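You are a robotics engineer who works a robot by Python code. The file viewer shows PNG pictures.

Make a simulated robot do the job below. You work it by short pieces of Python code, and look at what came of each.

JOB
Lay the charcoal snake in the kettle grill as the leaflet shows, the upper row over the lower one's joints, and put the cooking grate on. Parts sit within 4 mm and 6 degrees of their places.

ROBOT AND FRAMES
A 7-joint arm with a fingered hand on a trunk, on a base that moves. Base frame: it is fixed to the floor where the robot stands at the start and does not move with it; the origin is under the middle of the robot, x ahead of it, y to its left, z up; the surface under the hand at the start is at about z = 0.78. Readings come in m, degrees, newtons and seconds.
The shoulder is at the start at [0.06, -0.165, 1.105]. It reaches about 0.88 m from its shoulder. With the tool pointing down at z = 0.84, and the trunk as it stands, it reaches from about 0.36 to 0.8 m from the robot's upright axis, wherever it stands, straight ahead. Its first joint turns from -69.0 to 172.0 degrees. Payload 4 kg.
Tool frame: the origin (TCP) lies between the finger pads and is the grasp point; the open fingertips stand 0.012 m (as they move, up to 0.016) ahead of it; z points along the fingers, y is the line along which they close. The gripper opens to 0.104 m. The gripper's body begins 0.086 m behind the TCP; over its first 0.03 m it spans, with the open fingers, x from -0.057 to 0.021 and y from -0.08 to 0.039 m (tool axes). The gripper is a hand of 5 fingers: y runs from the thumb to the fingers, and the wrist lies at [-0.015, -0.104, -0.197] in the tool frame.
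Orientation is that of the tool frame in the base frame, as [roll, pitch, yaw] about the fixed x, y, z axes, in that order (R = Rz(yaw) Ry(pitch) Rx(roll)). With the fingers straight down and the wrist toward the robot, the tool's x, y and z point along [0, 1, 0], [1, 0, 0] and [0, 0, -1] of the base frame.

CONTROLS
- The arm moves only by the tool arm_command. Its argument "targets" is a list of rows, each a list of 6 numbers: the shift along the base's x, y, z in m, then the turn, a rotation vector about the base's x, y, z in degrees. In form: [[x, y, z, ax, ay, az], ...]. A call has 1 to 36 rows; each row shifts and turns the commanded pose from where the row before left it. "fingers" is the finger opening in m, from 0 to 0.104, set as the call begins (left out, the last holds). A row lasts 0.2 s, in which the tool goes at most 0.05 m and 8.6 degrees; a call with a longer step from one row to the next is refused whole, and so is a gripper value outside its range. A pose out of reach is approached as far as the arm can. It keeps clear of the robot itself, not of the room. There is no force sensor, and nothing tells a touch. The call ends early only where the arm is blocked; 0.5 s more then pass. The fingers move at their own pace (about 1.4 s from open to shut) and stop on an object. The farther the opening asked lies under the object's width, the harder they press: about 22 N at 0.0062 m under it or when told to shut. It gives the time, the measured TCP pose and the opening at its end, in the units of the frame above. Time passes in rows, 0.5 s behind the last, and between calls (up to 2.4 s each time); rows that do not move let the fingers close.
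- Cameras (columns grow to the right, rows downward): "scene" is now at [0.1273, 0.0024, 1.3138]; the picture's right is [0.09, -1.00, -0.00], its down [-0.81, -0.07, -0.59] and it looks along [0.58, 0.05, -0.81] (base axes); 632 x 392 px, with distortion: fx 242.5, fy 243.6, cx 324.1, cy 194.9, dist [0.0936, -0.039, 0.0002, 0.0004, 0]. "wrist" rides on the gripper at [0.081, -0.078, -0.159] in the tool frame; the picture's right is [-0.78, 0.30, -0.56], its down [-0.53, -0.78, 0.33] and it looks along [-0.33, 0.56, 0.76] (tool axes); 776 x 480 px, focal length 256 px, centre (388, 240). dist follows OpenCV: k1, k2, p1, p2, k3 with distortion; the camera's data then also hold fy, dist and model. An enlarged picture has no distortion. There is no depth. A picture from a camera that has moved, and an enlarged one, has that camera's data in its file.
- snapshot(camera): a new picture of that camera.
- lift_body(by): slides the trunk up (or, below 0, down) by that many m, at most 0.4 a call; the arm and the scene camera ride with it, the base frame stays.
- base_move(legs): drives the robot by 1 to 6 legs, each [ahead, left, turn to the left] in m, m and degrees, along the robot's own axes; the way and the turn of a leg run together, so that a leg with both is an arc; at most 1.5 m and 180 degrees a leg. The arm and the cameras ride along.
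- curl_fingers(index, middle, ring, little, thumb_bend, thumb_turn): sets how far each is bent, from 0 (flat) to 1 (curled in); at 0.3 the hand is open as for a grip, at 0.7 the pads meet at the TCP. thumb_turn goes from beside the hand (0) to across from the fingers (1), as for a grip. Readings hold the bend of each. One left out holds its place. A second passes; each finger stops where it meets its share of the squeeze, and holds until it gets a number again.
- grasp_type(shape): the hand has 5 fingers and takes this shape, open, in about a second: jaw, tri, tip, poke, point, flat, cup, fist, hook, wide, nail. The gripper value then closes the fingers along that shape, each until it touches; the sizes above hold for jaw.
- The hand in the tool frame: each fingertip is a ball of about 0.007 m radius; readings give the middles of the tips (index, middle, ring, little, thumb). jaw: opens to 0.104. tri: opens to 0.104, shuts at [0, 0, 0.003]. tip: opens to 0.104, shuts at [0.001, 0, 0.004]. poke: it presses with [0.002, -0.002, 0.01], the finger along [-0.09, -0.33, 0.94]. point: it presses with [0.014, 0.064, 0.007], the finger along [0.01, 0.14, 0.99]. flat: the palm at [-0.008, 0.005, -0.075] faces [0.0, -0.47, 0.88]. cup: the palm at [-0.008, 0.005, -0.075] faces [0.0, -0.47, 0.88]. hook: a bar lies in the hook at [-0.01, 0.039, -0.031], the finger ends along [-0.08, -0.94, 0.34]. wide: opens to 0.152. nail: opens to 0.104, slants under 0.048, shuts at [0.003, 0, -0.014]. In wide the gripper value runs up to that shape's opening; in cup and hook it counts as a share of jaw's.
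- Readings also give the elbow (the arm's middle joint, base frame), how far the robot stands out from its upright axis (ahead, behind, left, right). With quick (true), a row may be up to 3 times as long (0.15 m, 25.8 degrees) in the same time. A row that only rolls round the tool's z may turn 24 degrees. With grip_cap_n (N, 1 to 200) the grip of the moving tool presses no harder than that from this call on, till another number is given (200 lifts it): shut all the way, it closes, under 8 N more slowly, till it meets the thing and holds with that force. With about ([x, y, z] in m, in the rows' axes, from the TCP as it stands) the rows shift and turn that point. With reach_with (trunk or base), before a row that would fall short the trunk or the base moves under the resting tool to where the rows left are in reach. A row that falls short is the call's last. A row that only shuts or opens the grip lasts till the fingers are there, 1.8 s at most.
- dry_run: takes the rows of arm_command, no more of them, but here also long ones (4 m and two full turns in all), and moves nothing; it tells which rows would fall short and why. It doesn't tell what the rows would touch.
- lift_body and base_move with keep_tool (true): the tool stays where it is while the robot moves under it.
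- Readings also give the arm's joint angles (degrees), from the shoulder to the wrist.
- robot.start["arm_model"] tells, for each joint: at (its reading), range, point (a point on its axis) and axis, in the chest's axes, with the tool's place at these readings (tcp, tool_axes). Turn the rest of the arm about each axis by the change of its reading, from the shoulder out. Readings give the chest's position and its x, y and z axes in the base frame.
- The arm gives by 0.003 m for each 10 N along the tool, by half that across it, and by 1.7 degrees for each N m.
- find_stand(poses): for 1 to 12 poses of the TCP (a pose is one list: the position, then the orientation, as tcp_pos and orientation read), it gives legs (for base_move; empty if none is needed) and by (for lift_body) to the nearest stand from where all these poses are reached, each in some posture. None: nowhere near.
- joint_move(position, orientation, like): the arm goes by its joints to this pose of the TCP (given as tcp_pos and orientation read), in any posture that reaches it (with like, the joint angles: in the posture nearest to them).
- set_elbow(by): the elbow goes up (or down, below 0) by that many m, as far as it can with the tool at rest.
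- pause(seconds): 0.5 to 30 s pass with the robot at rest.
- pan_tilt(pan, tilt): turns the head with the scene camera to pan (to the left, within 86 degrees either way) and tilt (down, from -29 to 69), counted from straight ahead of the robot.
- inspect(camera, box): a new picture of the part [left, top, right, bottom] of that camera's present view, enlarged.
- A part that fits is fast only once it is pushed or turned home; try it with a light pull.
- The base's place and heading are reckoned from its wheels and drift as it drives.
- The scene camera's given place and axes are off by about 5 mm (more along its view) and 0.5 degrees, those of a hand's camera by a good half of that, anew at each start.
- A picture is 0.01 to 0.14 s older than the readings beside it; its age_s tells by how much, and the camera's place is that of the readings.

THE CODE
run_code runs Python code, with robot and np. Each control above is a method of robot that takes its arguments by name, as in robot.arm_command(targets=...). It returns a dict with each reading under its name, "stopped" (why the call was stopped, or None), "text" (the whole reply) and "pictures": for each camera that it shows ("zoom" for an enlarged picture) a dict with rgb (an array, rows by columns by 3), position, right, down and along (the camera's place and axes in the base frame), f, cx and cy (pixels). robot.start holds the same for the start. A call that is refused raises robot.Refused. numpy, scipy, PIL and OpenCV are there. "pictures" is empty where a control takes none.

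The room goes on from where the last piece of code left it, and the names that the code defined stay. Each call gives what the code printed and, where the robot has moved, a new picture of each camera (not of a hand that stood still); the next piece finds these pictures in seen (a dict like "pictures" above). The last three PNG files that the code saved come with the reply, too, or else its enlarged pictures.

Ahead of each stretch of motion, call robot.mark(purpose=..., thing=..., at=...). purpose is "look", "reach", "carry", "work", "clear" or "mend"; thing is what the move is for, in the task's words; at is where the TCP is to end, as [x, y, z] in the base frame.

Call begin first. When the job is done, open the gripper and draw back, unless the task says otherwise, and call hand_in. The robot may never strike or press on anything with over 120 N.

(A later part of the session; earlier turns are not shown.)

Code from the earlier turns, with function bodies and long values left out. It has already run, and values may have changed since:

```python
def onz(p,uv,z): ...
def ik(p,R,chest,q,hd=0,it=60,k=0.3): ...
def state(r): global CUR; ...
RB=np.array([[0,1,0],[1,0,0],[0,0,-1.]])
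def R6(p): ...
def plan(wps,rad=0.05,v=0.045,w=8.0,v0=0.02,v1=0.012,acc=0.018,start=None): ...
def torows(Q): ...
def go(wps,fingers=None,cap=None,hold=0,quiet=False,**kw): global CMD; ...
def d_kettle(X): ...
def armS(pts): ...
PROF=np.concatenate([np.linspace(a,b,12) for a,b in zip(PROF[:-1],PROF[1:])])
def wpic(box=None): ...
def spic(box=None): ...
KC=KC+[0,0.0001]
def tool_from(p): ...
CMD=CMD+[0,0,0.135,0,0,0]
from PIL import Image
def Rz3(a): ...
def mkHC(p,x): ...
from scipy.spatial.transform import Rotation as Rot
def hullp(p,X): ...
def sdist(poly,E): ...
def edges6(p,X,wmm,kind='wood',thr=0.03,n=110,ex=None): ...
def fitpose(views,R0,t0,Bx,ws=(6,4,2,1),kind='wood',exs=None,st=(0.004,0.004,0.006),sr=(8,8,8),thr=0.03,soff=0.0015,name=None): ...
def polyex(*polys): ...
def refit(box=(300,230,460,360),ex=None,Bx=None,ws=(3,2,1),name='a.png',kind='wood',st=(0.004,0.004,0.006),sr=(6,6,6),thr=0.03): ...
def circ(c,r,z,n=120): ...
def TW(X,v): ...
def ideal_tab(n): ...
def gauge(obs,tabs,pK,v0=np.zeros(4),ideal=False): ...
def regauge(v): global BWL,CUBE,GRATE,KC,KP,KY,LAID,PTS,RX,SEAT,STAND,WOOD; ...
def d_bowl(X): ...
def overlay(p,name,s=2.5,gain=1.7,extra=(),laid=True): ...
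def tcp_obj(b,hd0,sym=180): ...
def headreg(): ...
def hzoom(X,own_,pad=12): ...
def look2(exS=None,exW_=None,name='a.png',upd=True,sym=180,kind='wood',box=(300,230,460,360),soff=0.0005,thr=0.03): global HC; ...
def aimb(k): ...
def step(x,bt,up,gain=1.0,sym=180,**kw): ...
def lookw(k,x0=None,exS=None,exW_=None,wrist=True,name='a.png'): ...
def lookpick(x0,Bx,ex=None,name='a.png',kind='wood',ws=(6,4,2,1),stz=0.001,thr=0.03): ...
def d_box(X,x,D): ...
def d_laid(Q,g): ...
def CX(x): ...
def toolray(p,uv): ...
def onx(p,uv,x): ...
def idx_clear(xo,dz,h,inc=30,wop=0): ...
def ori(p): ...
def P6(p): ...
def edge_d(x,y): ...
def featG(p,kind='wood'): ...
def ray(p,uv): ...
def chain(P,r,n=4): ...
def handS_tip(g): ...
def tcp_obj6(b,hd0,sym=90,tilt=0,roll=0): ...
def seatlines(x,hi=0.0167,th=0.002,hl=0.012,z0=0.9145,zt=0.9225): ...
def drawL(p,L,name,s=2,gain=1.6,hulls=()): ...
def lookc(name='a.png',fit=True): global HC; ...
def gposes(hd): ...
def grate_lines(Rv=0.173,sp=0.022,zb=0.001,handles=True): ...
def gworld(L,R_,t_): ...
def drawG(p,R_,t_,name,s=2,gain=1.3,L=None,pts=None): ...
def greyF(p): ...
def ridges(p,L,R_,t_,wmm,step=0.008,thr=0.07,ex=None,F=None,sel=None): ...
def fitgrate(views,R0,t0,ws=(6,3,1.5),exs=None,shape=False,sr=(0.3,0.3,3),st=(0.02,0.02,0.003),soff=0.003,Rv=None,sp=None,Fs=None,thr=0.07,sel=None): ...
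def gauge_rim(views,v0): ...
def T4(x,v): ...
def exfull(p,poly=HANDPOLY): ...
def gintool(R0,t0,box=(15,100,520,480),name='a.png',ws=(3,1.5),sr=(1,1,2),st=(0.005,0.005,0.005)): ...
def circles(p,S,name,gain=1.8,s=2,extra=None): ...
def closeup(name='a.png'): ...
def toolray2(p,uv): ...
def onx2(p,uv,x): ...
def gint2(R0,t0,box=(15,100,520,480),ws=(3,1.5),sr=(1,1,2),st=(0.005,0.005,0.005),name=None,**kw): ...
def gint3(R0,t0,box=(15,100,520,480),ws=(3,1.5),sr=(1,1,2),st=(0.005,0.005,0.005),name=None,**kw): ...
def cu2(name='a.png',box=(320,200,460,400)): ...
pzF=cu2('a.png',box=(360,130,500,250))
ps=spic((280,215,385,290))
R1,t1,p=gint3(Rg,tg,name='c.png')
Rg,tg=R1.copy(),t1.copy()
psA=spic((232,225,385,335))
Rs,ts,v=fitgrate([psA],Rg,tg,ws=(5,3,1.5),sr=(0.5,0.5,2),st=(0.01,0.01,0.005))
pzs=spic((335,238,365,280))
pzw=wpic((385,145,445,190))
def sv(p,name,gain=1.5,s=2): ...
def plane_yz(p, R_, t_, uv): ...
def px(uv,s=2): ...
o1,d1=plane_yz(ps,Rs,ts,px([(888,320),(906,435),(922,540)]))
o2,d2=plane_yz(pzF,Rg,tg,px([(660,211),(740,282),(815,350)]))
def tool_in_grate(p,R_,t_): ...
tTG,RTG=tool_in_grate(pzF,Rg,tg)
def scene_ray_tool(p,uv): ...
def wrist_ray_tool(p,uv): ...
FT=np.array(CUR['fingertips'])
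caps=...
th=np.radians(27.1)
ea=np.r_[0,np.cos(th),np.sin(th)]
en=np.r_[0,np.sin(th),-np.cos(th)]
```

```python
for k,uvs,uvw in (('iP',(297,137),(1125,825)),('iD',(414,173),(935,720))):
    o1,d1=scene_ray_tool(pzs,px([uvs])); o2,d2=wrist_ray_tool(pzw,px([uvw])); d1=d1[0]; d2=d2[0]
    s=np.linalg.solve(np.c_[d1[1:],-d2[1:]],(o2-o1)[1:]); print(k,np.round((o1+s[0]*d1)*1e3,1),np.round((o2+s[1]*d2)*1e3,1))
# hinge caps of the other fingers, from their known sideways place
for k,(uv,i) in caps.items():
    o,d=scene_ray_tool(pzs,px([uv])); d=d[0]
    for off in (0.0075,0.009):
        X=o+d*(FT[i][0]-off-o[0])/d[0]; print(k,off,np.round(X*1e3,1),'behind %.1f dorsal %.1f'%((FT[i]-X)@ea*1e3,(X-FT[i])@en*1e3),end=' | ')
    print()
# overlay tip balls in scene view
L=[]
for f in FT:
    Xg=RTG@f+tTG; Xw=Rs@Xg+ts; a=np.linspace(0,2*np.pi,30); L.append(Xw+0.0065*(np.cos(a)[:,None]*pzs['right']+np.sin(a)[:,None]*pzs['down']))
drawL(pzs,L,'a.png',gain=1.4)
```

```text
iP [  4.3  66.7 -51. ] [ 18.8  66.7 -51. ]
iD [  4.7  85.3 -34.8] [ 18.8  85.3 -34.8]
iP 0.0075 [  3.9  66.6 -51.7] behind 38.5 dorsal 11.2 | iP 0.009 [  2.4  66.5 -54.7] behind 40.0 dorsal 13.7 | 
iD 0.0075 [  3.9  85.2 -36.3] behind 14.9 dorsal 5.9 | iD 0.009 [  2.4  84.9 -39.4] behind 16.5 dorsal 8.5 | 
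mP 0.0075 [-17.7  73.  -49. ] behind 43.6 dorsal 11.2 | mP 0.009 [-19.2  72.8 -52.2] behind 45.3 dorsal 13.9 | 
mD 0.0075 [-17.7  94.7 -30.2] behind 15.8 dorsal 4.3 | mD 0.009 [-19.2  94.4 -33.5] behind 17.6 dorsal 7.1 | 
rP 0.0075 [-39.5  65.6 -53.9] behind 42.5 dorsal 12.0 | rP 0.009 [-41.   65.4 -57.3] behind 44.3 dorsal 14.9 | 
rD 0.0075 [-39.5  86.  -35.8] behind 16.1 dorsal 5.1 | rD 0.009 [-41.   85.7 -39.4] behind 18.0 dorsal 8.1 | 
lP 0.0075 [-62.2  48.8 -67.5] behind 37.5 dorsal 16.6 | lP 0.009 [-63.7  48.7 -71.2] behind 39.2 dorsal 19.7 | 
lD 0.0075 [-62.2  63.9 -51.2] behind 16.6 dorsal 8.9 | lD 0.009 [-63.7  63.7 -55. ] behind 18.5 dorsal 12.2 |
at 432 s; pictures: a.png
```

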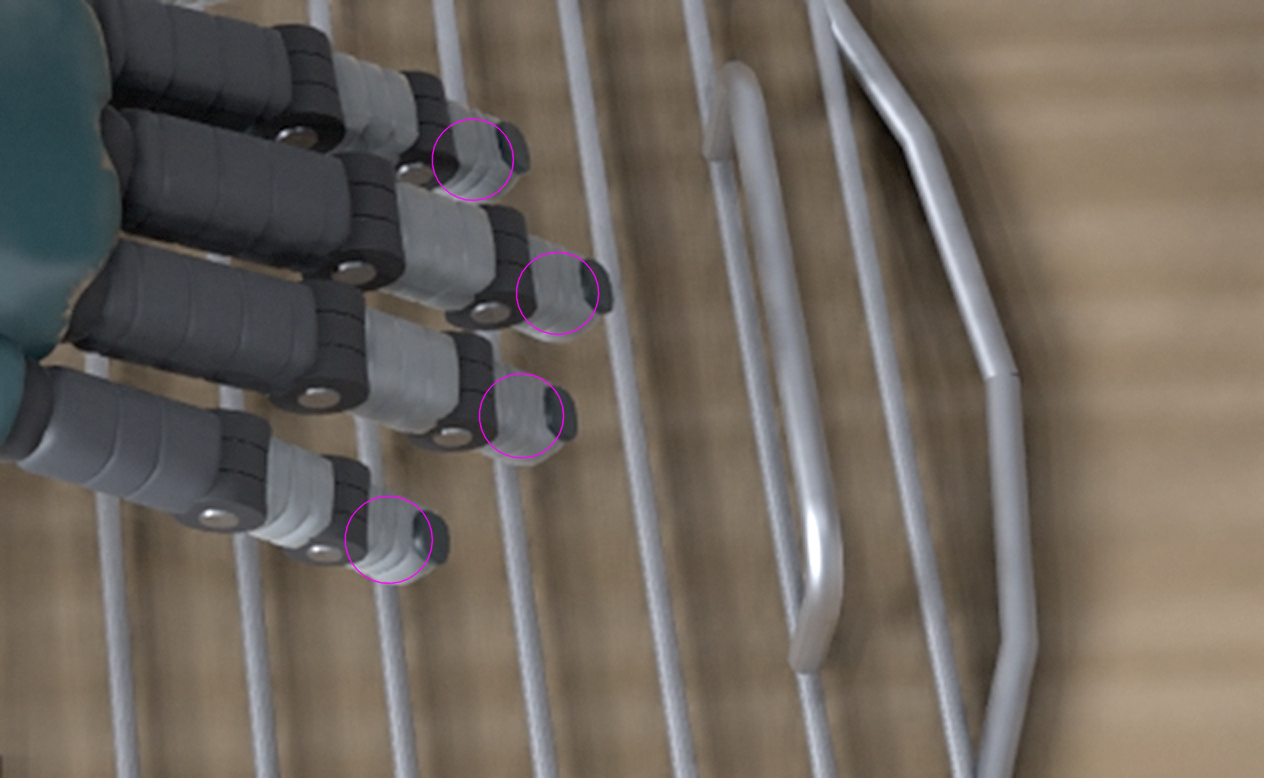

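```python
def tri2(o1,d1,o2,d2):
    s=np.linalg.lstsq(np.c_[d1,-d2],o2-o1,rcond=None)[0]; return o1+s[0]*d1,o2+s[1]*d2
o1,d1=scene_ray_tool(ps,px([(530,199)])); o2,d2=wrist_ray_tool(pzw,px([(840,785)])); print('thumb IP cap',np.round(np.array(tri2(o1,d1[0],o2,d2[0]))*1e3,1))
FJ={'i':[(11.5,66.7,-51),(11.7,85.3,-34.8),FT[0]*1e3],'m':[(-10.2,73,-49),(-10.2,94.7,-30.4),FT[1]*1e3],'r':[(-32,65.6,-53.5),(-32,86,-35.5),FT[2]*1e3],'l':[(-54,48.8,-65),(-54.5,64,-48.5),FT[3]*1e3]}
FS={}
for k,(P_,D_,T_) in FJ.items():
    P_,D_,T_=map(np.array,(P_,D_,T_)); M_=P_+(P_-D_)/np.linalg.norm(P_-D_)*35
    X=[];rr=[]
    for (A_,B_,ra,rb) in ((M_,P_,8.5,8.0),(P_,D_,7.6,7.0),(D_,T_,6.8,6.6)):
        for s in np.linspace(0,1,15): X.append(A_+s*(B_-A_)); rr.append(ra+s*(rb-ra))
    FS[k]=(np.array(X)*1e-3,np.array(rr)*1e-3)
FS['t']=(np.array([FT[4],FT[4]+np.r_[0.003,-0.02,-0.012]]),np.array([0.009,0.011]))
HZ=0.0367
def segs_grate():
    S={}
    L=grate_lines(handles=False)
    S['ring']=L[:24]; S['b7']=[L[24]]; S['b6']=[L[25]]; S['bars']=L[26:]
    y=-0.132; S['top']=[(np.r_[-0.045,y,HZ],np.r_[0.045,y,HZ],0.003)]
    S['post']=[(np.r_[s*0.045,y,0],np.r_[s*0.045,y,HZ],0.003) for s in (-1,1)]+[(np.r_[s*0.045,y,HZ-0.008],np.r_[s*0.037,y,HZ],0.003) for s in (-1,1)]
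    return S
SG=segs_grate()
def dseg(X,a,b_):
    u=b_-a; s=np.clip((X-a)@u/(u@u),0,1); return np.linalg.norm(X-a-s[:,None]*u,axis=1)
def gaps(tT,RT,show=True):
    out={}
    for k,(X,rr) in FS.items():
        Xg=X@RT.T+tT
        for n,L in SG.items(): out[k+'-'+n]=min((dseg(Xg,a,b_)-rr-r_).min() for a,b_,r_ in L)*1e3
    if show: print({k:round(v,1) for k,v in out.items() if v<6})
    return out
def forkpose(x,u,z,tau,gam=-3.0,roll=0):
    # pose in the grate frame: middle tip at (x, u beyond the right handle, z)
    RT=R6([0,0,0,-90+gam,tau,roll]); return np.r_[x,-0.132-u,z]-RT@FT[1],RT
for gam in (-3,0,3):
  for tau in (20,):
    print(gam,tau,end=' '); tT,RT=forkpose(0.0105,0.035,0.0097,tau,gam); gaps(tT,RT); print(np.round(((FT@RT.T+tT)*[1,-1,1]-[0,0.132,0])*1e3,1).tolist())
```

```text
thumb IP cap [[ 36.2  41.9 -64.4]
 [ 36.2  41.9 -64.4]]
-3 20 {'i-b7': np.float64(1.3), 'i-top': np.float64(4.1), 'i-post': np.float64(0.5), 'm-ring': np.float64(1.1), 'm-b7': np.float64(4.4), 'm-top': np.float64(1.6), 'r-b7': np.float64(1.7), 'r-top': np.float64(4.0), 'l-b6': np.float64(5.0), 'l-post': np.float64(3.7)}
[[32.7, 24.1, 10.7], [10.5, 35.0, 9.7], [-10.8, 24.0, 11.1], [-32.1, -3.2, 14.2], [63.0, -19.6, 18.5]]
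0 20 {'i-b7': np.float64(1.2), 'i-top': np.float64(4.6), 'i-post': np.float64(2.4), 'm-ring': np.float64(1.1), 'm-b7': np.float64(4.4), 'm-top': np.float64(1.6), 'r-b7': np.float64(2.0), 'r-top': np.float64(3.6), 'l-b6': np.float64(4.6), 'l-post': np.float64(1.4)}
[[32.1, 22.9, 10.7], [10.5, 35.0, 9.7], [-11.3, 25.1, 11.1], [-34.0, -0.9, 14.2], [60.1, -22.3, 18.5]]
3 20 {'i-b7': np.float64(1.1), 'i-top': np.float64(5.0), 'i-post': np.float64(4.3), 'm-ring': np.float64(1.1), 'm-b7': np.float64(4.4), 'm-top': np.float64(1.6), 'r-b7': np.float64(2.4), 'r-top': np.float64(3.1), 'l-b6': np.float64(4.7), 'l-post': np.float64(-0.5)}
[[31.4, 21.8, 10.7], [10.5, 35.0, 9.7], [-11.8, 26.3, 11.1], [-35.8, 1.5, 14.2], [57.0, -24.8, 18.5]]
at 432 s; pictures: none, as the robot has not moved
```

```python
GY=np.degrees(np.arctan2(Rg[1,0],Rg[0,0])); print('grate yaw',GY)
GAM=-1.5
def rel6(tT,RT,tau,gam=GAM,roll=0):
    # command that brings the tool from its measured pose in the grate frame (tTG,RTG) to (tT,RT)
    t=CMD.copy(); t[:3]+=Rz3(GY)@(tT-tTG)
    e=Rot.from_matrix(RTG@RB.T).as_euler('xyz',degrees=True); cur=np.r_[e[2],-e[1],e[0]]
    t[3:]+=np.r_[-90+gam,tau,roll]-cur; return t
def fk6(x,u,z,tau,gam=GAM,roll=0): return rel6(*forkpose(x,u,z,tau,gam,roll),tau,gam,roll)
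pre=fk6(0.011,-0.012,0.017,20); ins=fk6(0.010,0.035,0.0097,20); up=fk6(0.010,0.035,0.025,13)
print(np.round(pre,4),np.round(ins,4),np.round(up,4))
d=np.r_[KC[0]-tg[0],KC[1]-tg[1],0]
hi=fk6(0.010,0.010,0.32,13); over=fk6(0.010,0.035,0.32,13); over[:3]+=d; pl=fk6(0.010,0.035,0.25,13); pl[:3]+=d; rl=fk6(0.010,-0.012,0.257,20); rl[:3]+=d
def armclear(Q):
    ch=np.array(CUR['chest position']); q=np.array(CUR['joint angles']); hd=CUR['robot x, y, heading'][2]
    for p in Q:
        q,e,pts=ik(p[:3],R6(p),ch,q,hd=hd,it=14,k=0.05); Xa,ra=armS(pts)
        print(np.round(p,3),'ik %.0f'%(e*1e3),'table %.0f'%(((Xa[:,2]-ra).min()-0.78)*1e3),'kettle %.0f'%((d_kettle(Xa)-ra).min()*1e3),np.round(q))
Q=plan([pre,ins,up,hi,over,pl,rl],start=CMD,rad=0.01)
armclear(Q[::2])
print(robot.dry_run(targets=torows(np.array([CMD,pre,ins,up,hi,over,pl,rl])))['text'])
```

```text
grate yaw 9.662854210695341
[  0.4479   0.2708   0.7484 -81.8662  19.4708   0.1349] [  0.4548   0.2243   0.7411 -81.8662  19.4708   0.1349] [  0.4539   0.2302   0.7683 -81.8662  12.4708   0.1349]
[  0.426   0.306   0.816 -80.328   0.      0.   ] ik 0 table 186 kettle 81 [  69.    1. -114.   74. -112.   99.   -8.]
[  0.438   0.288   0.781 -81.132  10.175   0.071] ik 0 table 129 kettle 84 [  64.   -7. -119.   59. -113.  101.  -12.]
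[  0.454   0.233   0.743 -81.866  19.455   0.135] ik 0 table 66 kettle 79 [  58.   -9. -125.   45. -116.  101.  -18.]
[  0.453   0.234   0.817 -81.866  12.471   0.135] ik 0 table 159 kettle 78 [  70.    2. -120.   71. -112.  104.  -10.]
[  0.452   0.242   0.904 -81.866  12.471   0.135] ik 0 table 246 kettle 120 [  79.    5. -116.   83. -105.  111.   -7.]
[  0.451   0.249   0.992 -81.866  12.471   0.135] ik 0 table 334 kettle 184 [  91.    6. -114.   90.  -95.  115.   -6.]
[  0.455   0.235   1.063 -81.866  12.471   0.135] ik 0 table 405 kettle 242 [ 102.    8. -115.   96.  -86.  115.   -8.]
[  0.476   0.151   1.063 -81.866  12.471   0.135] ik 0 table 405 kettle 213 [ 106.   20. -121.  103.  -91.  111.  -13.]
[  0.498   0.066   1.063 -81.866  12.471   0.135] ik 0 table 405 kettle 173 [ 110.   32. -127.  107.  -98.  107.  -21.]
[  0.52   -0.019   1.063 -81.866  12.471   0.135] ik 0 table 405 kettle 150 [ 113.   43. -132.  107. -107.  103.  -31.]
[  0.541  -0.104   1.063 -81.866  12.471   0.135] ik 0 table 405 kettle 163 [ 115.   53. -135.  103. -115.   98.  -43.]
[  0.55   -0.139   1.015 -81.866  12.471   0.135] ik 0 table 357 kettle 137 [ 108.   55. -135.   98. -121.   93.  -44.]
[  0.545  -0.109   0.99  -81.866  17.56    0.135] ik 0 table 318 kettle 80 [ 102.   49. -134.   98. -122.   97.  -36.]
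every row is in reach
fingertips at the last pose, as now bent (base frame): [[0.565, -0.176, 1.041], [0.545, -0.19, 1.04], [0.522, -0.184, 1.042], [0.496, -0.162, 1.045], [0.587, -0.127, 1.049]]
at 432 s; pictures: scene, wrist
```

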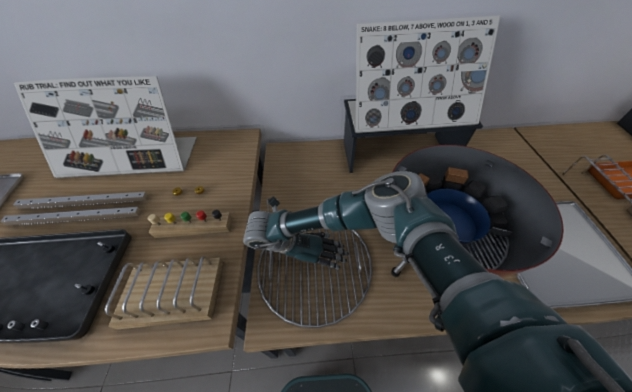

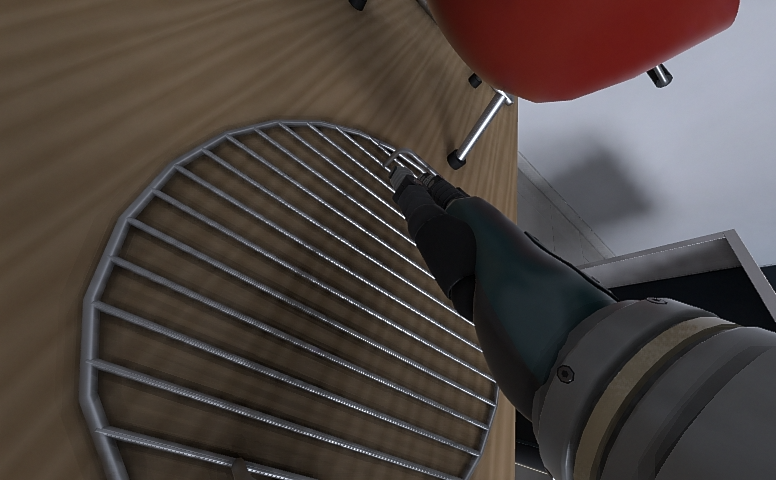

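```python
pfull=spic((0,0,632,392)) if False else None
sp_=robot.snapshot(camera='scene')['pictures']['scene']
print('rack corners',np.round(onz(sp_,np.array([[220,258],[214,316],[202,258],[192,300]]),0.80),3))
ch=np.array(CUR['chest position']); q=np.array(CUR['joint angles']); hd=CUR['robot x, y, heading'][2]
for p_ in plan([pre],start=CMD): q,e,pts=ik(p_[:3],R6(p_),ch,q,hd=hd,it=14,k=0.05)
Xa,ra=armS(pts); lo=Xa[:,2]-ra<0.90
print(np.round(np.c_[Xa,ra][lo],3))
```

```text
rack corners [[0.395 0.575 0.8  ]
 [0.241 0.532 0.8  ]
 [0.391 0.628 0.8  ]
 [0.275 0.606 0.8  ]]
[[0.409 0.431 0.899 0.048]
 [0.397 0.403 0.925 0.049]]
at 432 s; pictures: none, as the robot has not moved
```

```python
pre=fk6(0.011,-0.012,0.019,20)
robot.mark(purpose='reach',thing='cooking grate handle',at=[float(v) for v in ins[:3]])
r=go([pre],v=0.025,w=5.0,v0=0.012,v1=0.008,hold=1)
print(r['fingertips'],r['bend'])
pzs=spic((335,238,365,280)); sv(pzs,'a.png')
p=wpic((15,60,560,440)); sv(p,'b.png')
```

```text
at [  0.4473   0.2723   0.748  -81.7     19.7     -0.    ] err mm [-0.6  1.5 -2.4] [ 0.2  0.2 -0.1] gap 0.0 q [51.4, -13.6, -111.0, 36.2, -131.2, 107.0, -23.3] elb [0.3024, 0.1945, 1.0878] t 433.7
[[0.0114, 0.0958, -0.0243], [-0.0102, 0.1068, -0.0192], [-0.032, 0.098, -0.0239], [-0.0537, 0.0758, -0.0365], [0.0394, 0.056, -0.0471]] [0.0, 0.0, 0.0, 0.01, 0.7, 0.0]
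at 434 s; pictures: scene, wrist, a.png, b.png
```

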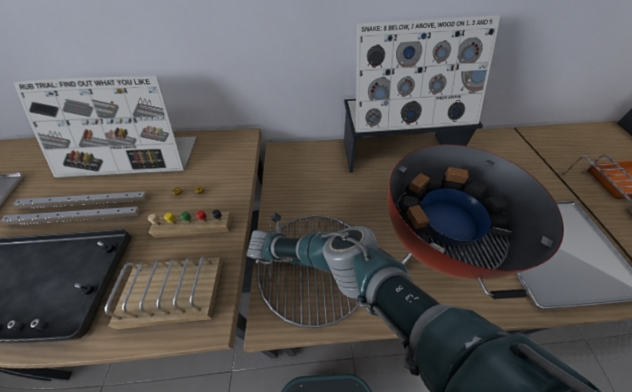

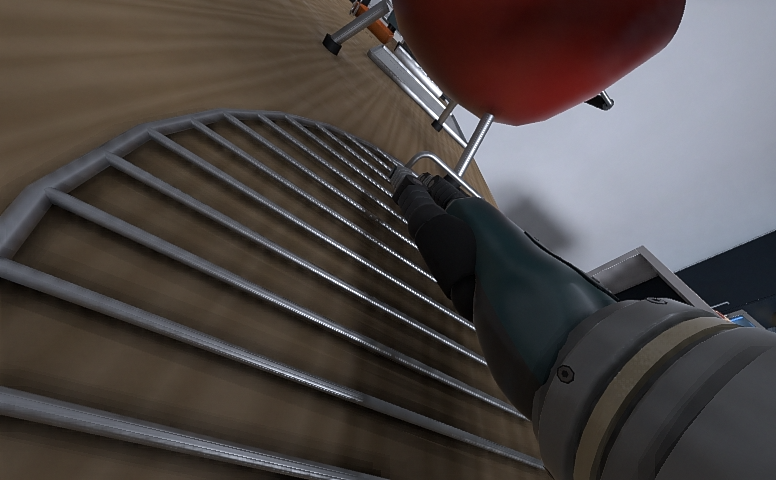

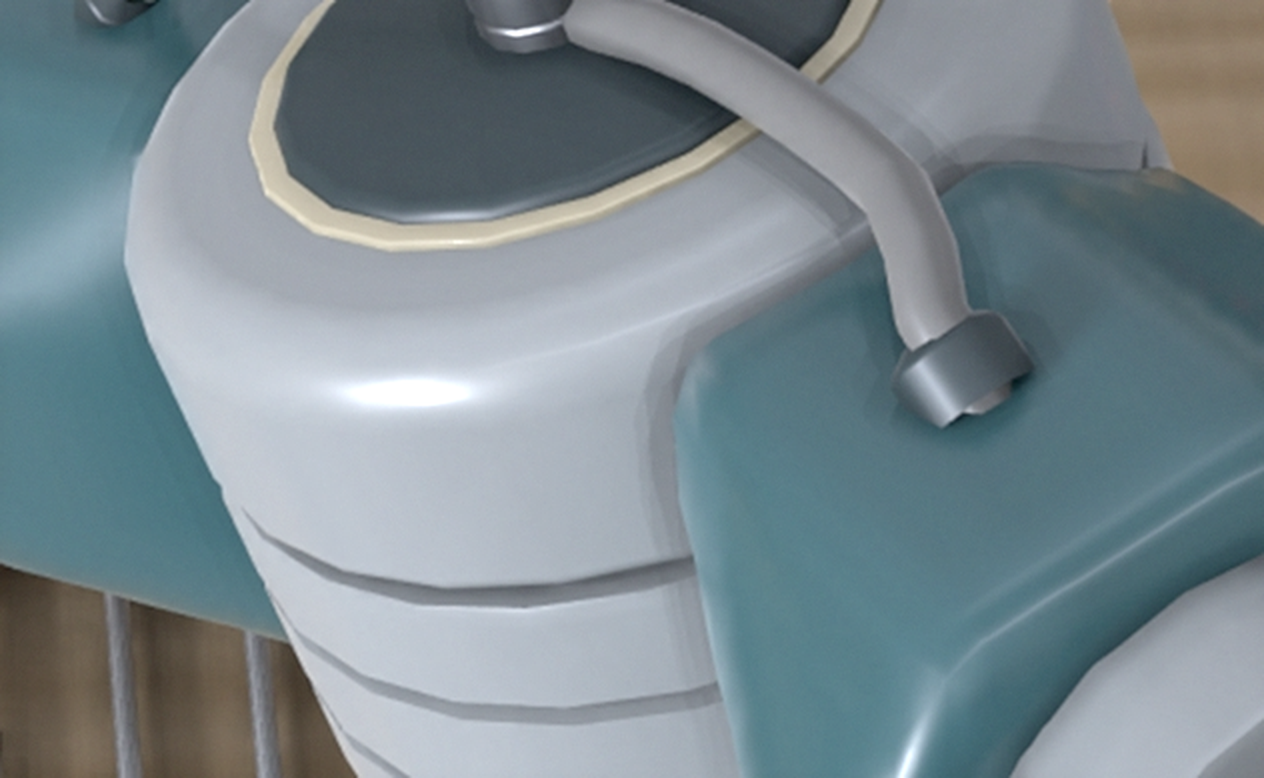

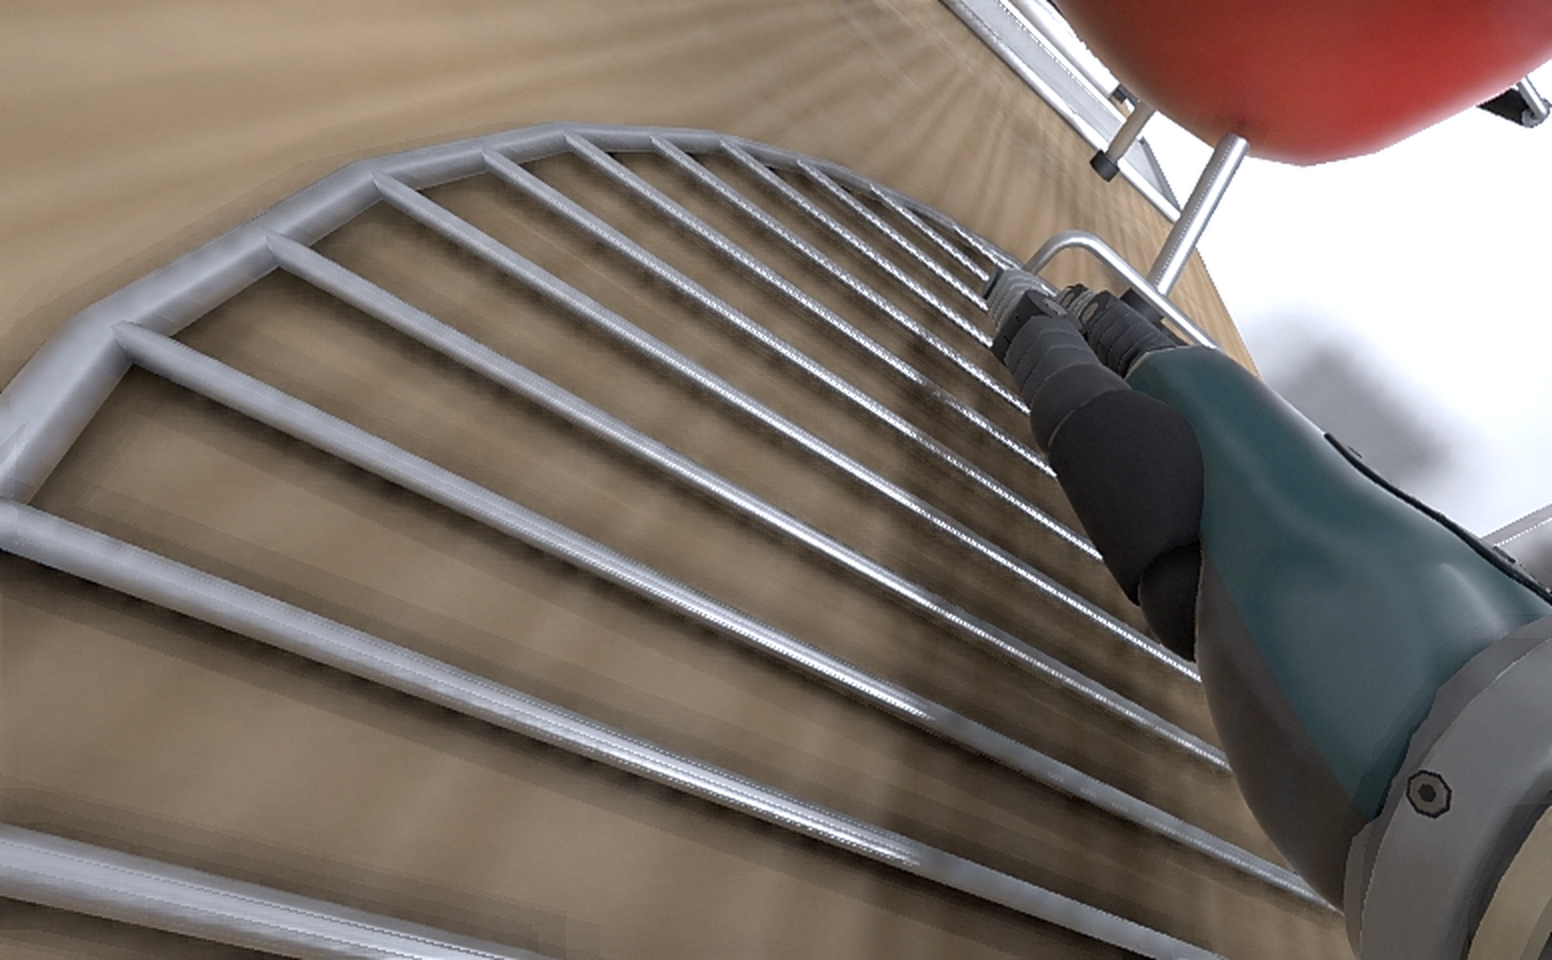

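```python
FPOLY=np.array([(386,166),(400,160),(430,168),(470,192),(490,196),(620,292),(776,340),(776,480),(540,480),(525,410),(472,325),(450,310),(400,225),(386,195)])
def gfork(R0,t0,box=(0,70,540,440),ws=(5,3,1.5),sr=(1,1,2),st=(0.005,0.005,0.005),name='a.png',**kw):
    global tTG,RTG
    p=wpic(box); R_,t_,v=fitgrate([p],R0,t0,ws=ws,exs=[exfull(p,FPOLY)],sr=sr,st=st,**kw)
    tTG,RTG=tool_in_grate(p,R_,t_); e=Rot.from_matrix(RTG@RB.T).as_euler('xyz',degrees=True)
    F=np.array(CUR['fingertips'])
    print('gam %.2f tau %.2f roll %.2f'%(e[2]+90,-e[1],e[0]),'tips x,u,z',np.round(((F@RTG.T+tTG)*[1,-1,1]-[0,0.132,0])*1e3,1).tolist())
    print('grate centre',np.round(t_,4),'normal tilt (deg, x y)',np.round(np.degrees(R_[:2,2]),2),'yaw %.2f'%np.degrees(np.arctan2(R_[1,0],R_[0,0])))
    if name: drawG(p,R_,t_,name,L=GL2)
    return R_,t_,p
GL2=grate_lines(handles=False)+[l for s in (1,-1) for l in [(np.r_[-0.045,s*0.132,0.001],np.r_[-0.045,s*0.132,HZ],0.003),(np.r_[0.045,s*0.132,0.001],np.r_[0.045,s*0.132,HZ],0.003),(np.r_[-0.045,s*0.132,HZ],np.r_[0.045,s*0.132,HZ],0.003)]]
R1,t1,p=gfork(Rg,tg); gaps(tTG,RTG)
pzw=wpic((385,135,475,205)); drawG(pzw,R1,t1,'b.png',L=GL2)
```

```text
grate fit [ 0.29 -1.15  0.04 -0.01 -0.03  0.14  0.   -0.  ] n [182] med [0.05]
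gam -1.58 tau 19.61 roll -0.11 tips x,u,z [[31.4, -23.6, 20.1], [9.4, -12.2, 19.1], [-12.1, -22.6, 20.6], [-33.1, -48.4, 25.0], [60.6, -68.0, 28.2]]
grate centre [0.4192 0.2928 0.7806] normal tilt (deg, x y) [-0.07  0.1 ] yaw 9.80
{}
at 434 s; pictures: a.png, b.png
```

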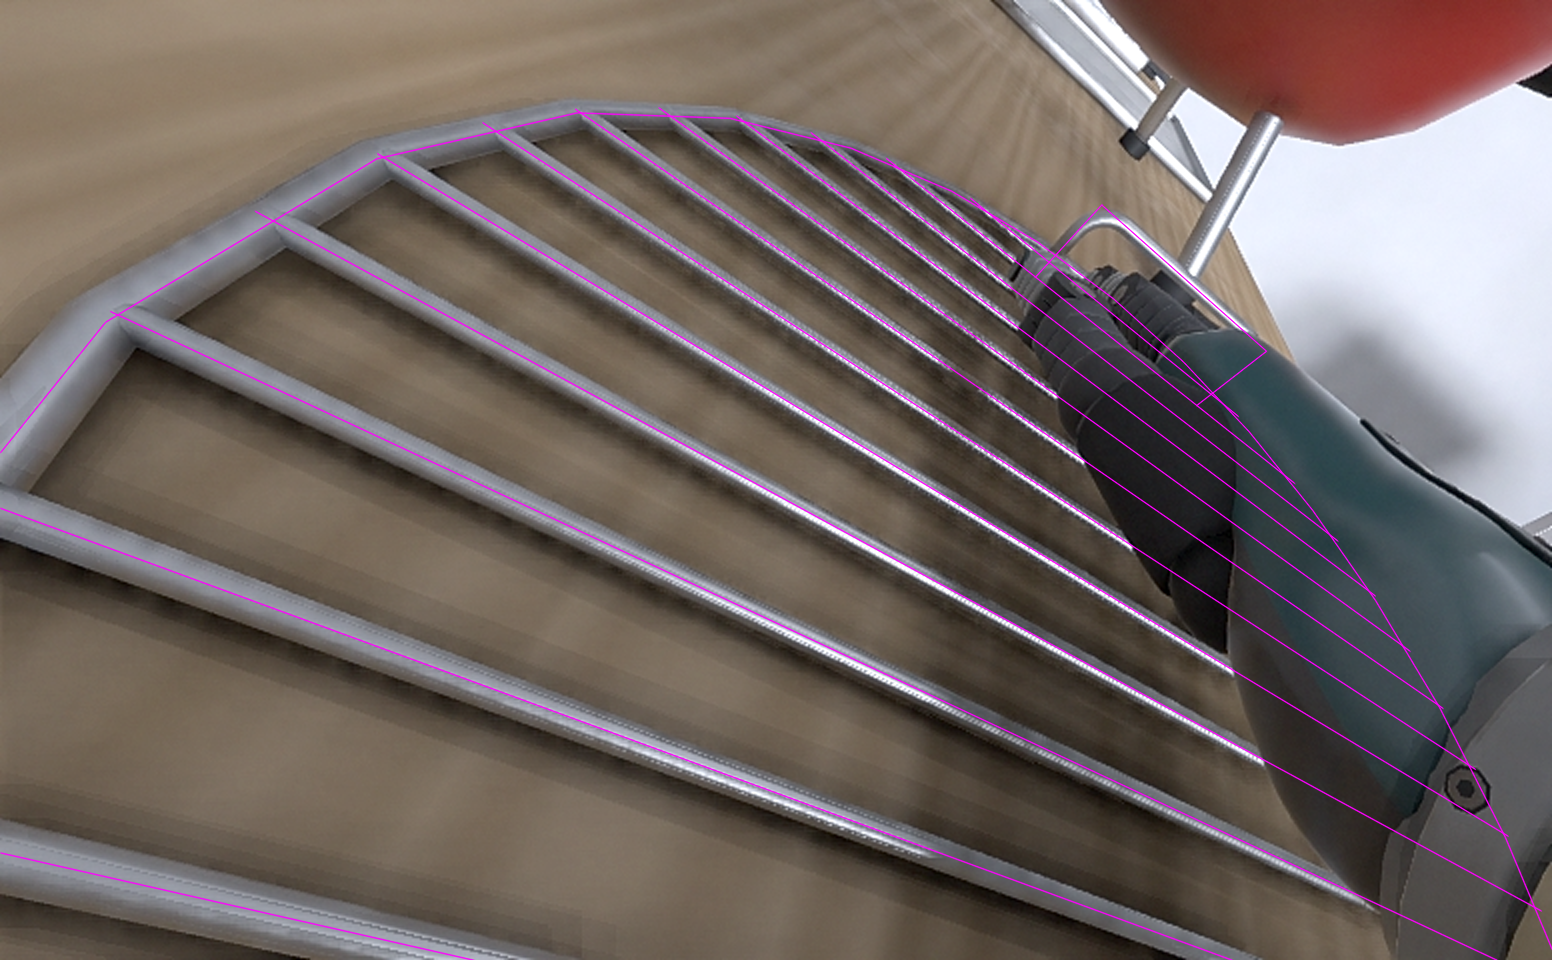

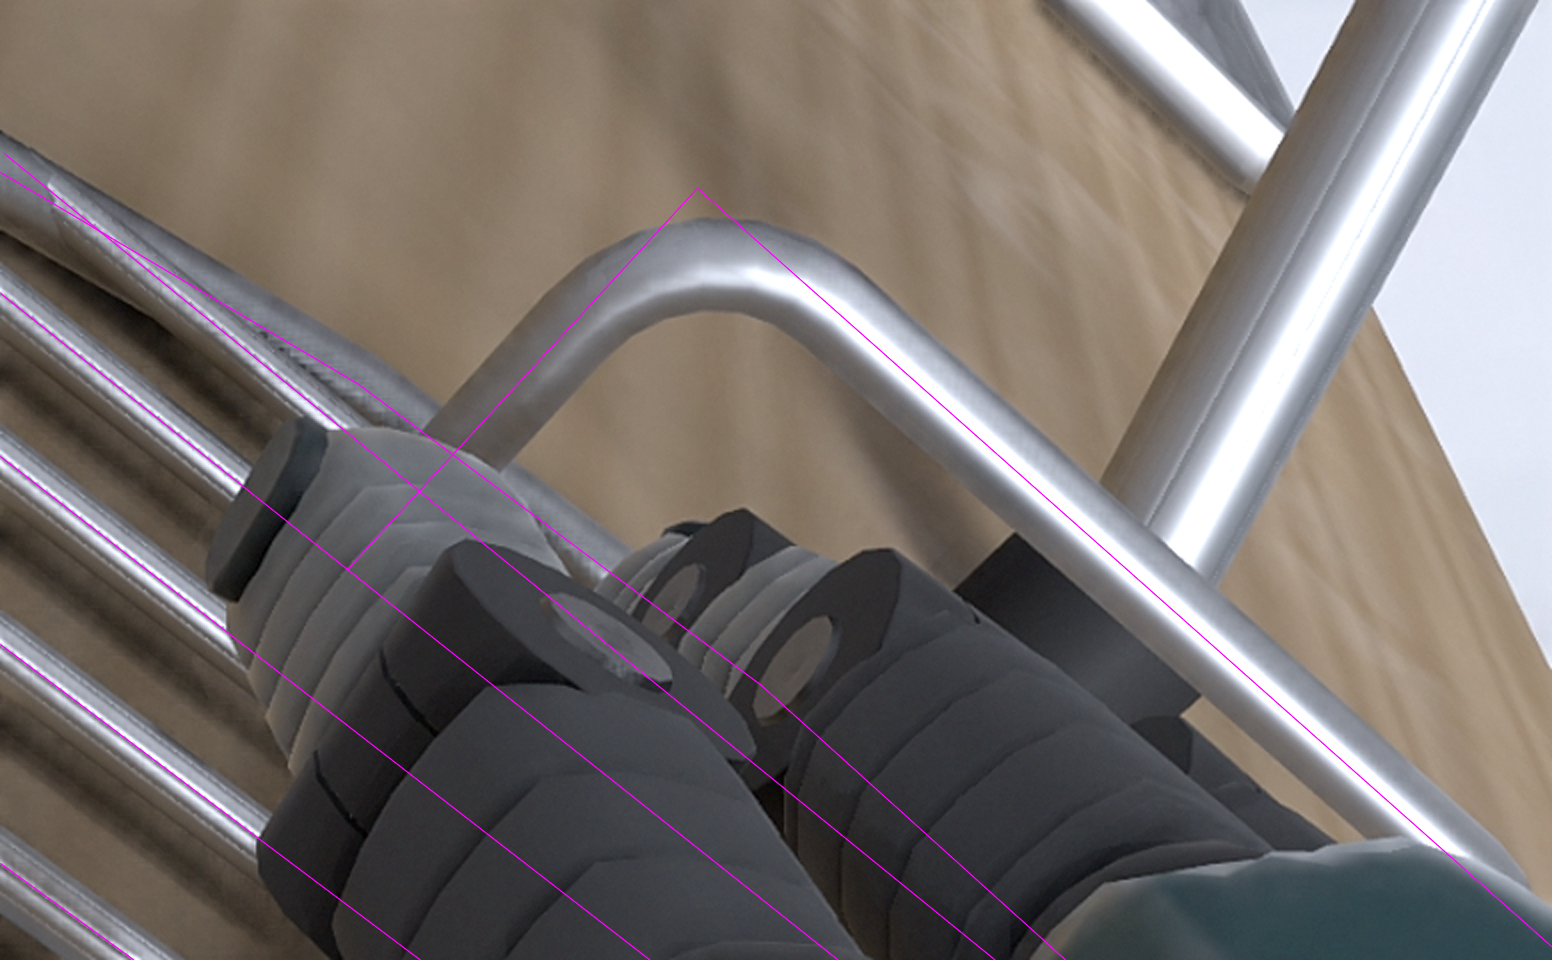

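```python
Rg,tg=R1.copy(),t1.copy()
ins=fk6(0.010,0.034,0.0105,20)
r=go([ins],v=0.010,v0=0.008,v1=0.004,hold=1)
print(r['fingertips'],r['bend'])
R1,t1,p=gfork(Rg,tg); gaps(tTG,RTG)
pzw=wpic((385,135,495,215)); drawG(pzw,R1,t1,'b.png',L=GL2)
```

```text
at [  0.4535   0.2267   0.7378 -81.7634  20.1     -0.1065] err mm [-2.6  1.7 -3.4] [ 0.   0.2 -0.4] gap 0.0 q [49.9, -5.4, -106.1, 43.8, -137.9, 107.8, -23.4] elb [0.3085, 0.1495, 1.0765] t 435.5
[[0.0114, 0.0958, -0.0243], [-0.0094, 0.1048, -0.0175], [-0.032, 0.098, -0.0239], [-0.0553, 0.0749, -0.036], [0.0394, 0.056, -0.0471]] [0.0, 0.0, 0.0, 0.0, 0.7, 0.0]
grate fit [-0.42 -0.03 -0.91 -0.13 -0.15 -0.01  0.   -0.  ] n [128] med [0.04]
gam -1.52 tau 19.90 roll -0.20 tips x,u,z [[32.1, 23.4, 10.4], [11.0, 33.6, 7.2], [-11.4, 24.4, 10.9], [-33.9, -2.1, 14.5], [61.3, -21.0, 18.2]]
grate centre [0.4188 0.2927 0.7797] normal tilt (deg, x y) [-0.22  0.23] yaw 9.79
{'i-b7': np.float64(0.9), 'i-top': np.float64(4.6), 'i-post': np.float64(1.8), 'm-ring': np.float64(1.0), 'm-b7': np.float64(4.1), 'm-top': np.float64(1.8), 'r-b7': np.float64(1.6), 'r-top': np.float64(3.9), 'l-b6': np.float64(4.7), 'l-post': np.float64(2.3)}
at 435 s; pictures: scene, wrist, a.png, b.png
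```

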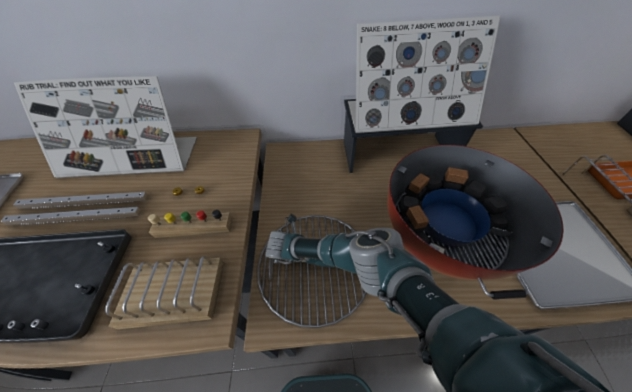

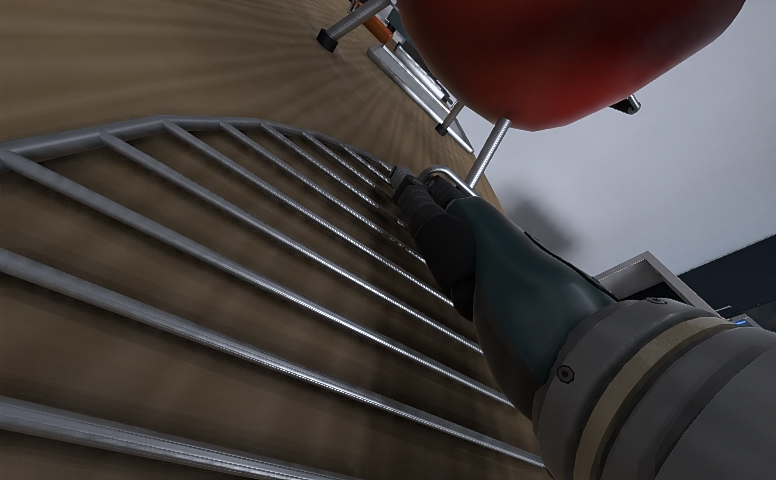

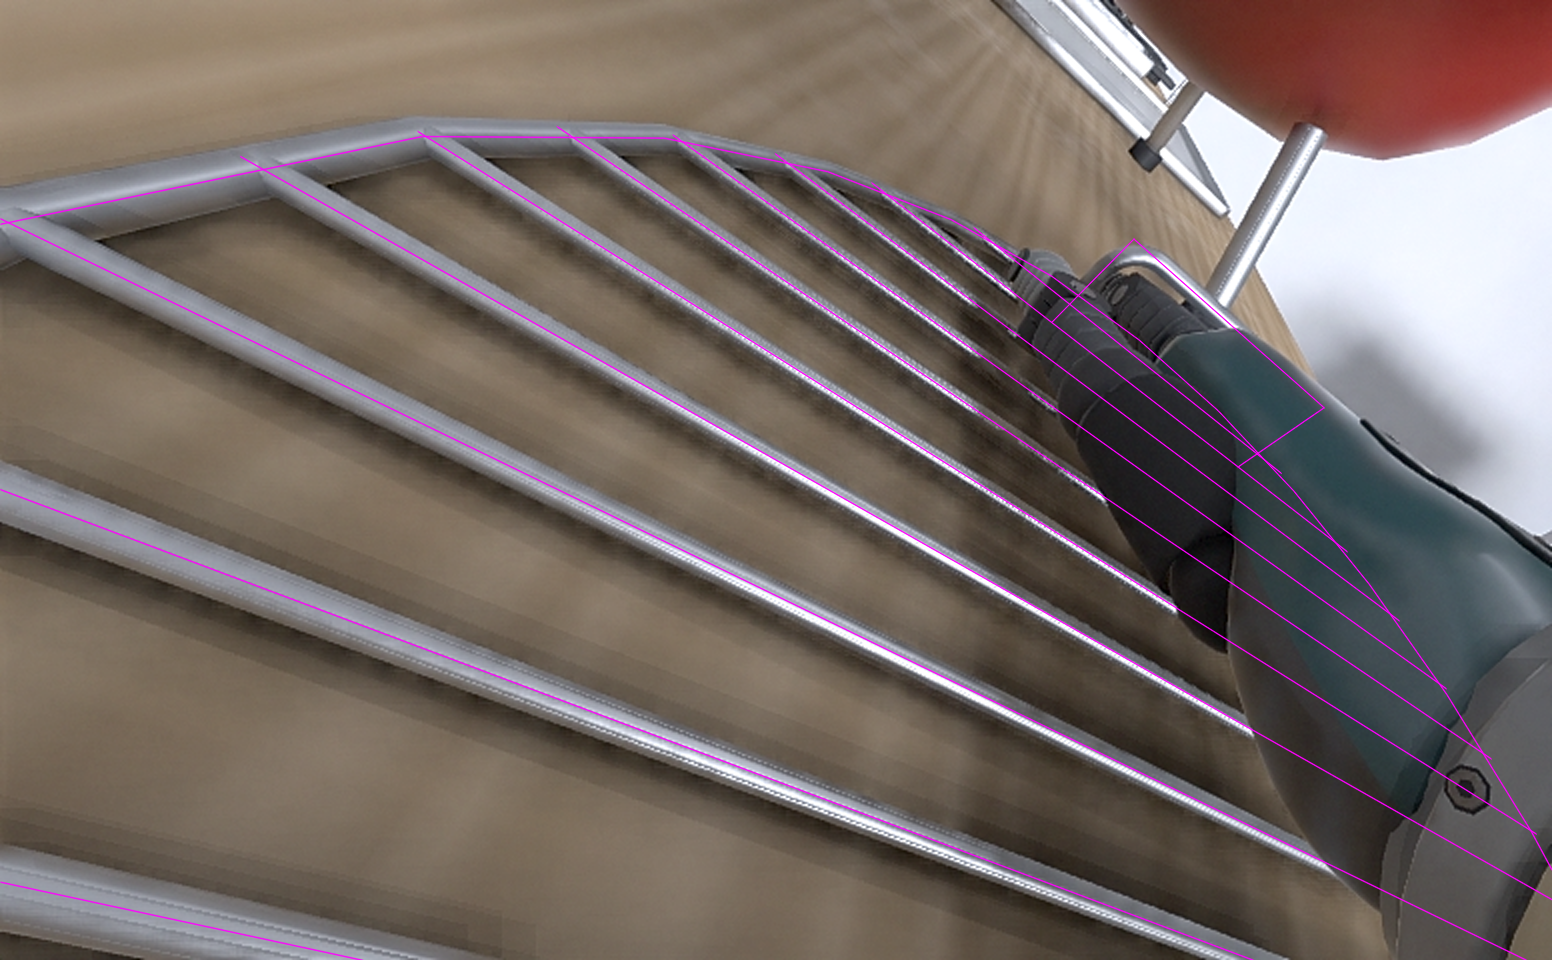

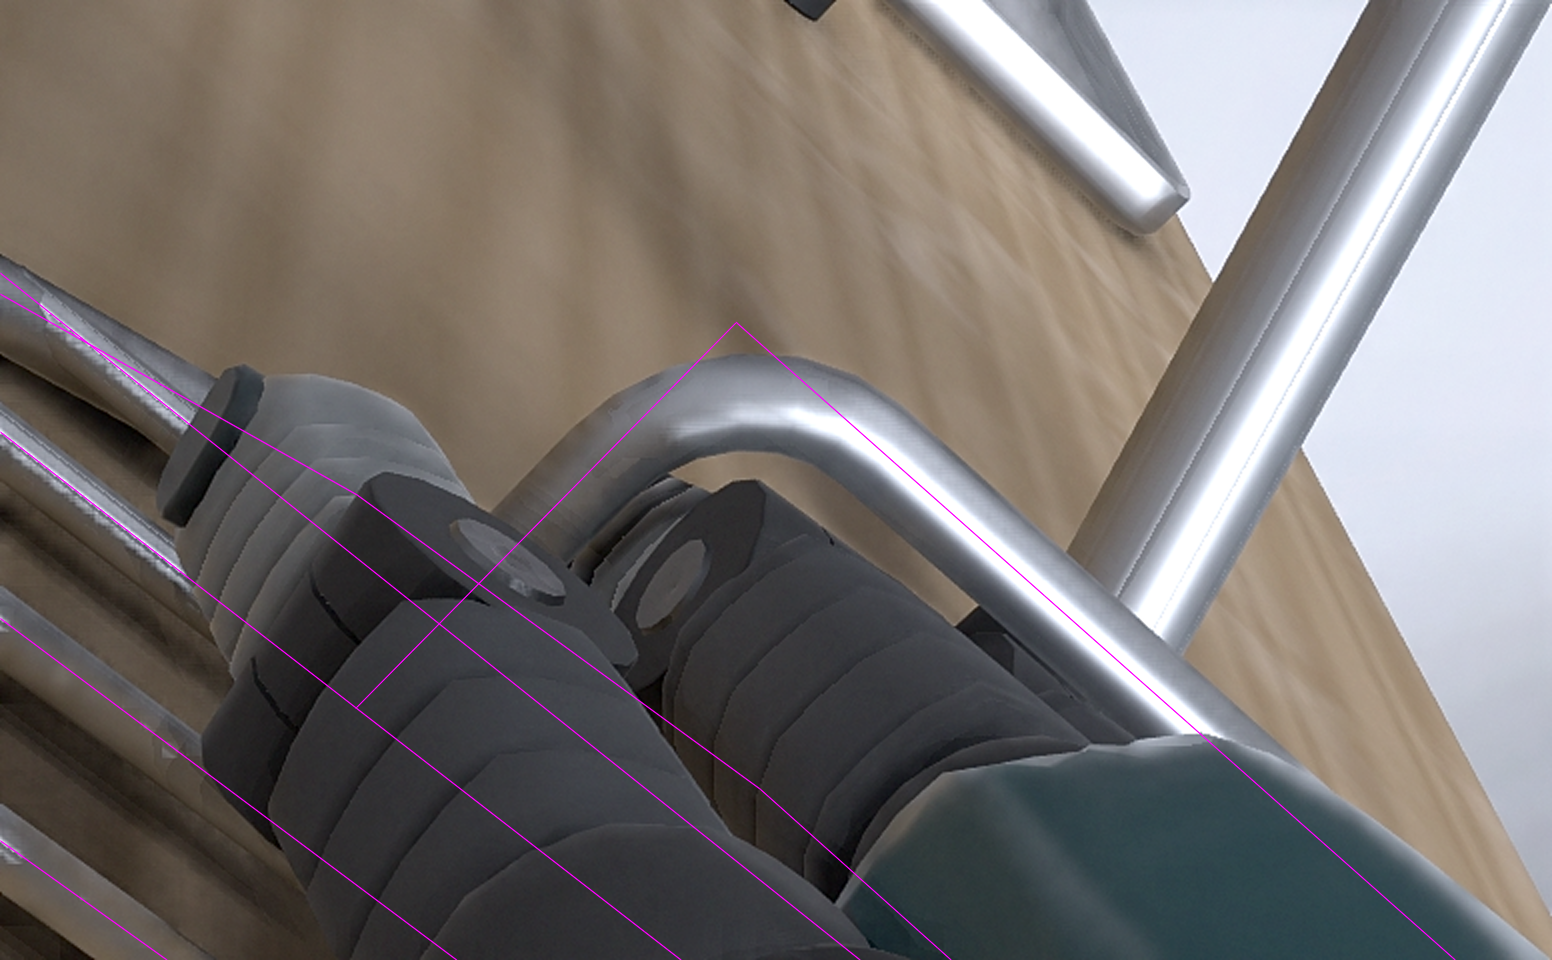

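```python
Rg,tg=R1.copy(),t1.copy()
robot.mark(purpose='carry',thing='cooking grate',at=[0.55,-0.14,0.993])
up=fk6(0.0103,0.0345,0.030,12)
r=go([up],v=0.005,w=1.3,v0=0.004,v1=0.004,hold=1)
print(r['fingertips'],r['bend'])
pzw=wpic((385,135,495,215)); sv(pzw,'b.png')
p=wpic((0,70,540,440)); sv(p,'a.png')
```

```text
at [  0.4545   0.2337   0.7709 -81.6432  12.1999   0.2046] err mm [-0.8  1.8 -4.3] [ 0.1  0.2 -0.2] gap 0.0962 q [55.4, 3.0, -104.1, 62.1, -132.5, 108.9, -18.3] elb [0.3403, 0.1041, 1.0986] t 437.8
[[0.011, 0.0957, -0.0241], [-0.01, 0.1079, -0.02], [-0.0329, 0.0973, -0.0238], [-0.0555, 0.0752, -0.0373], [0.0394, 0.056, -0.0471]] [0.0, 0.0, 0.0, 0.01, 0.7, 0.0]
at 438 s; pictures: scene, wrist, b.png, a.png
```

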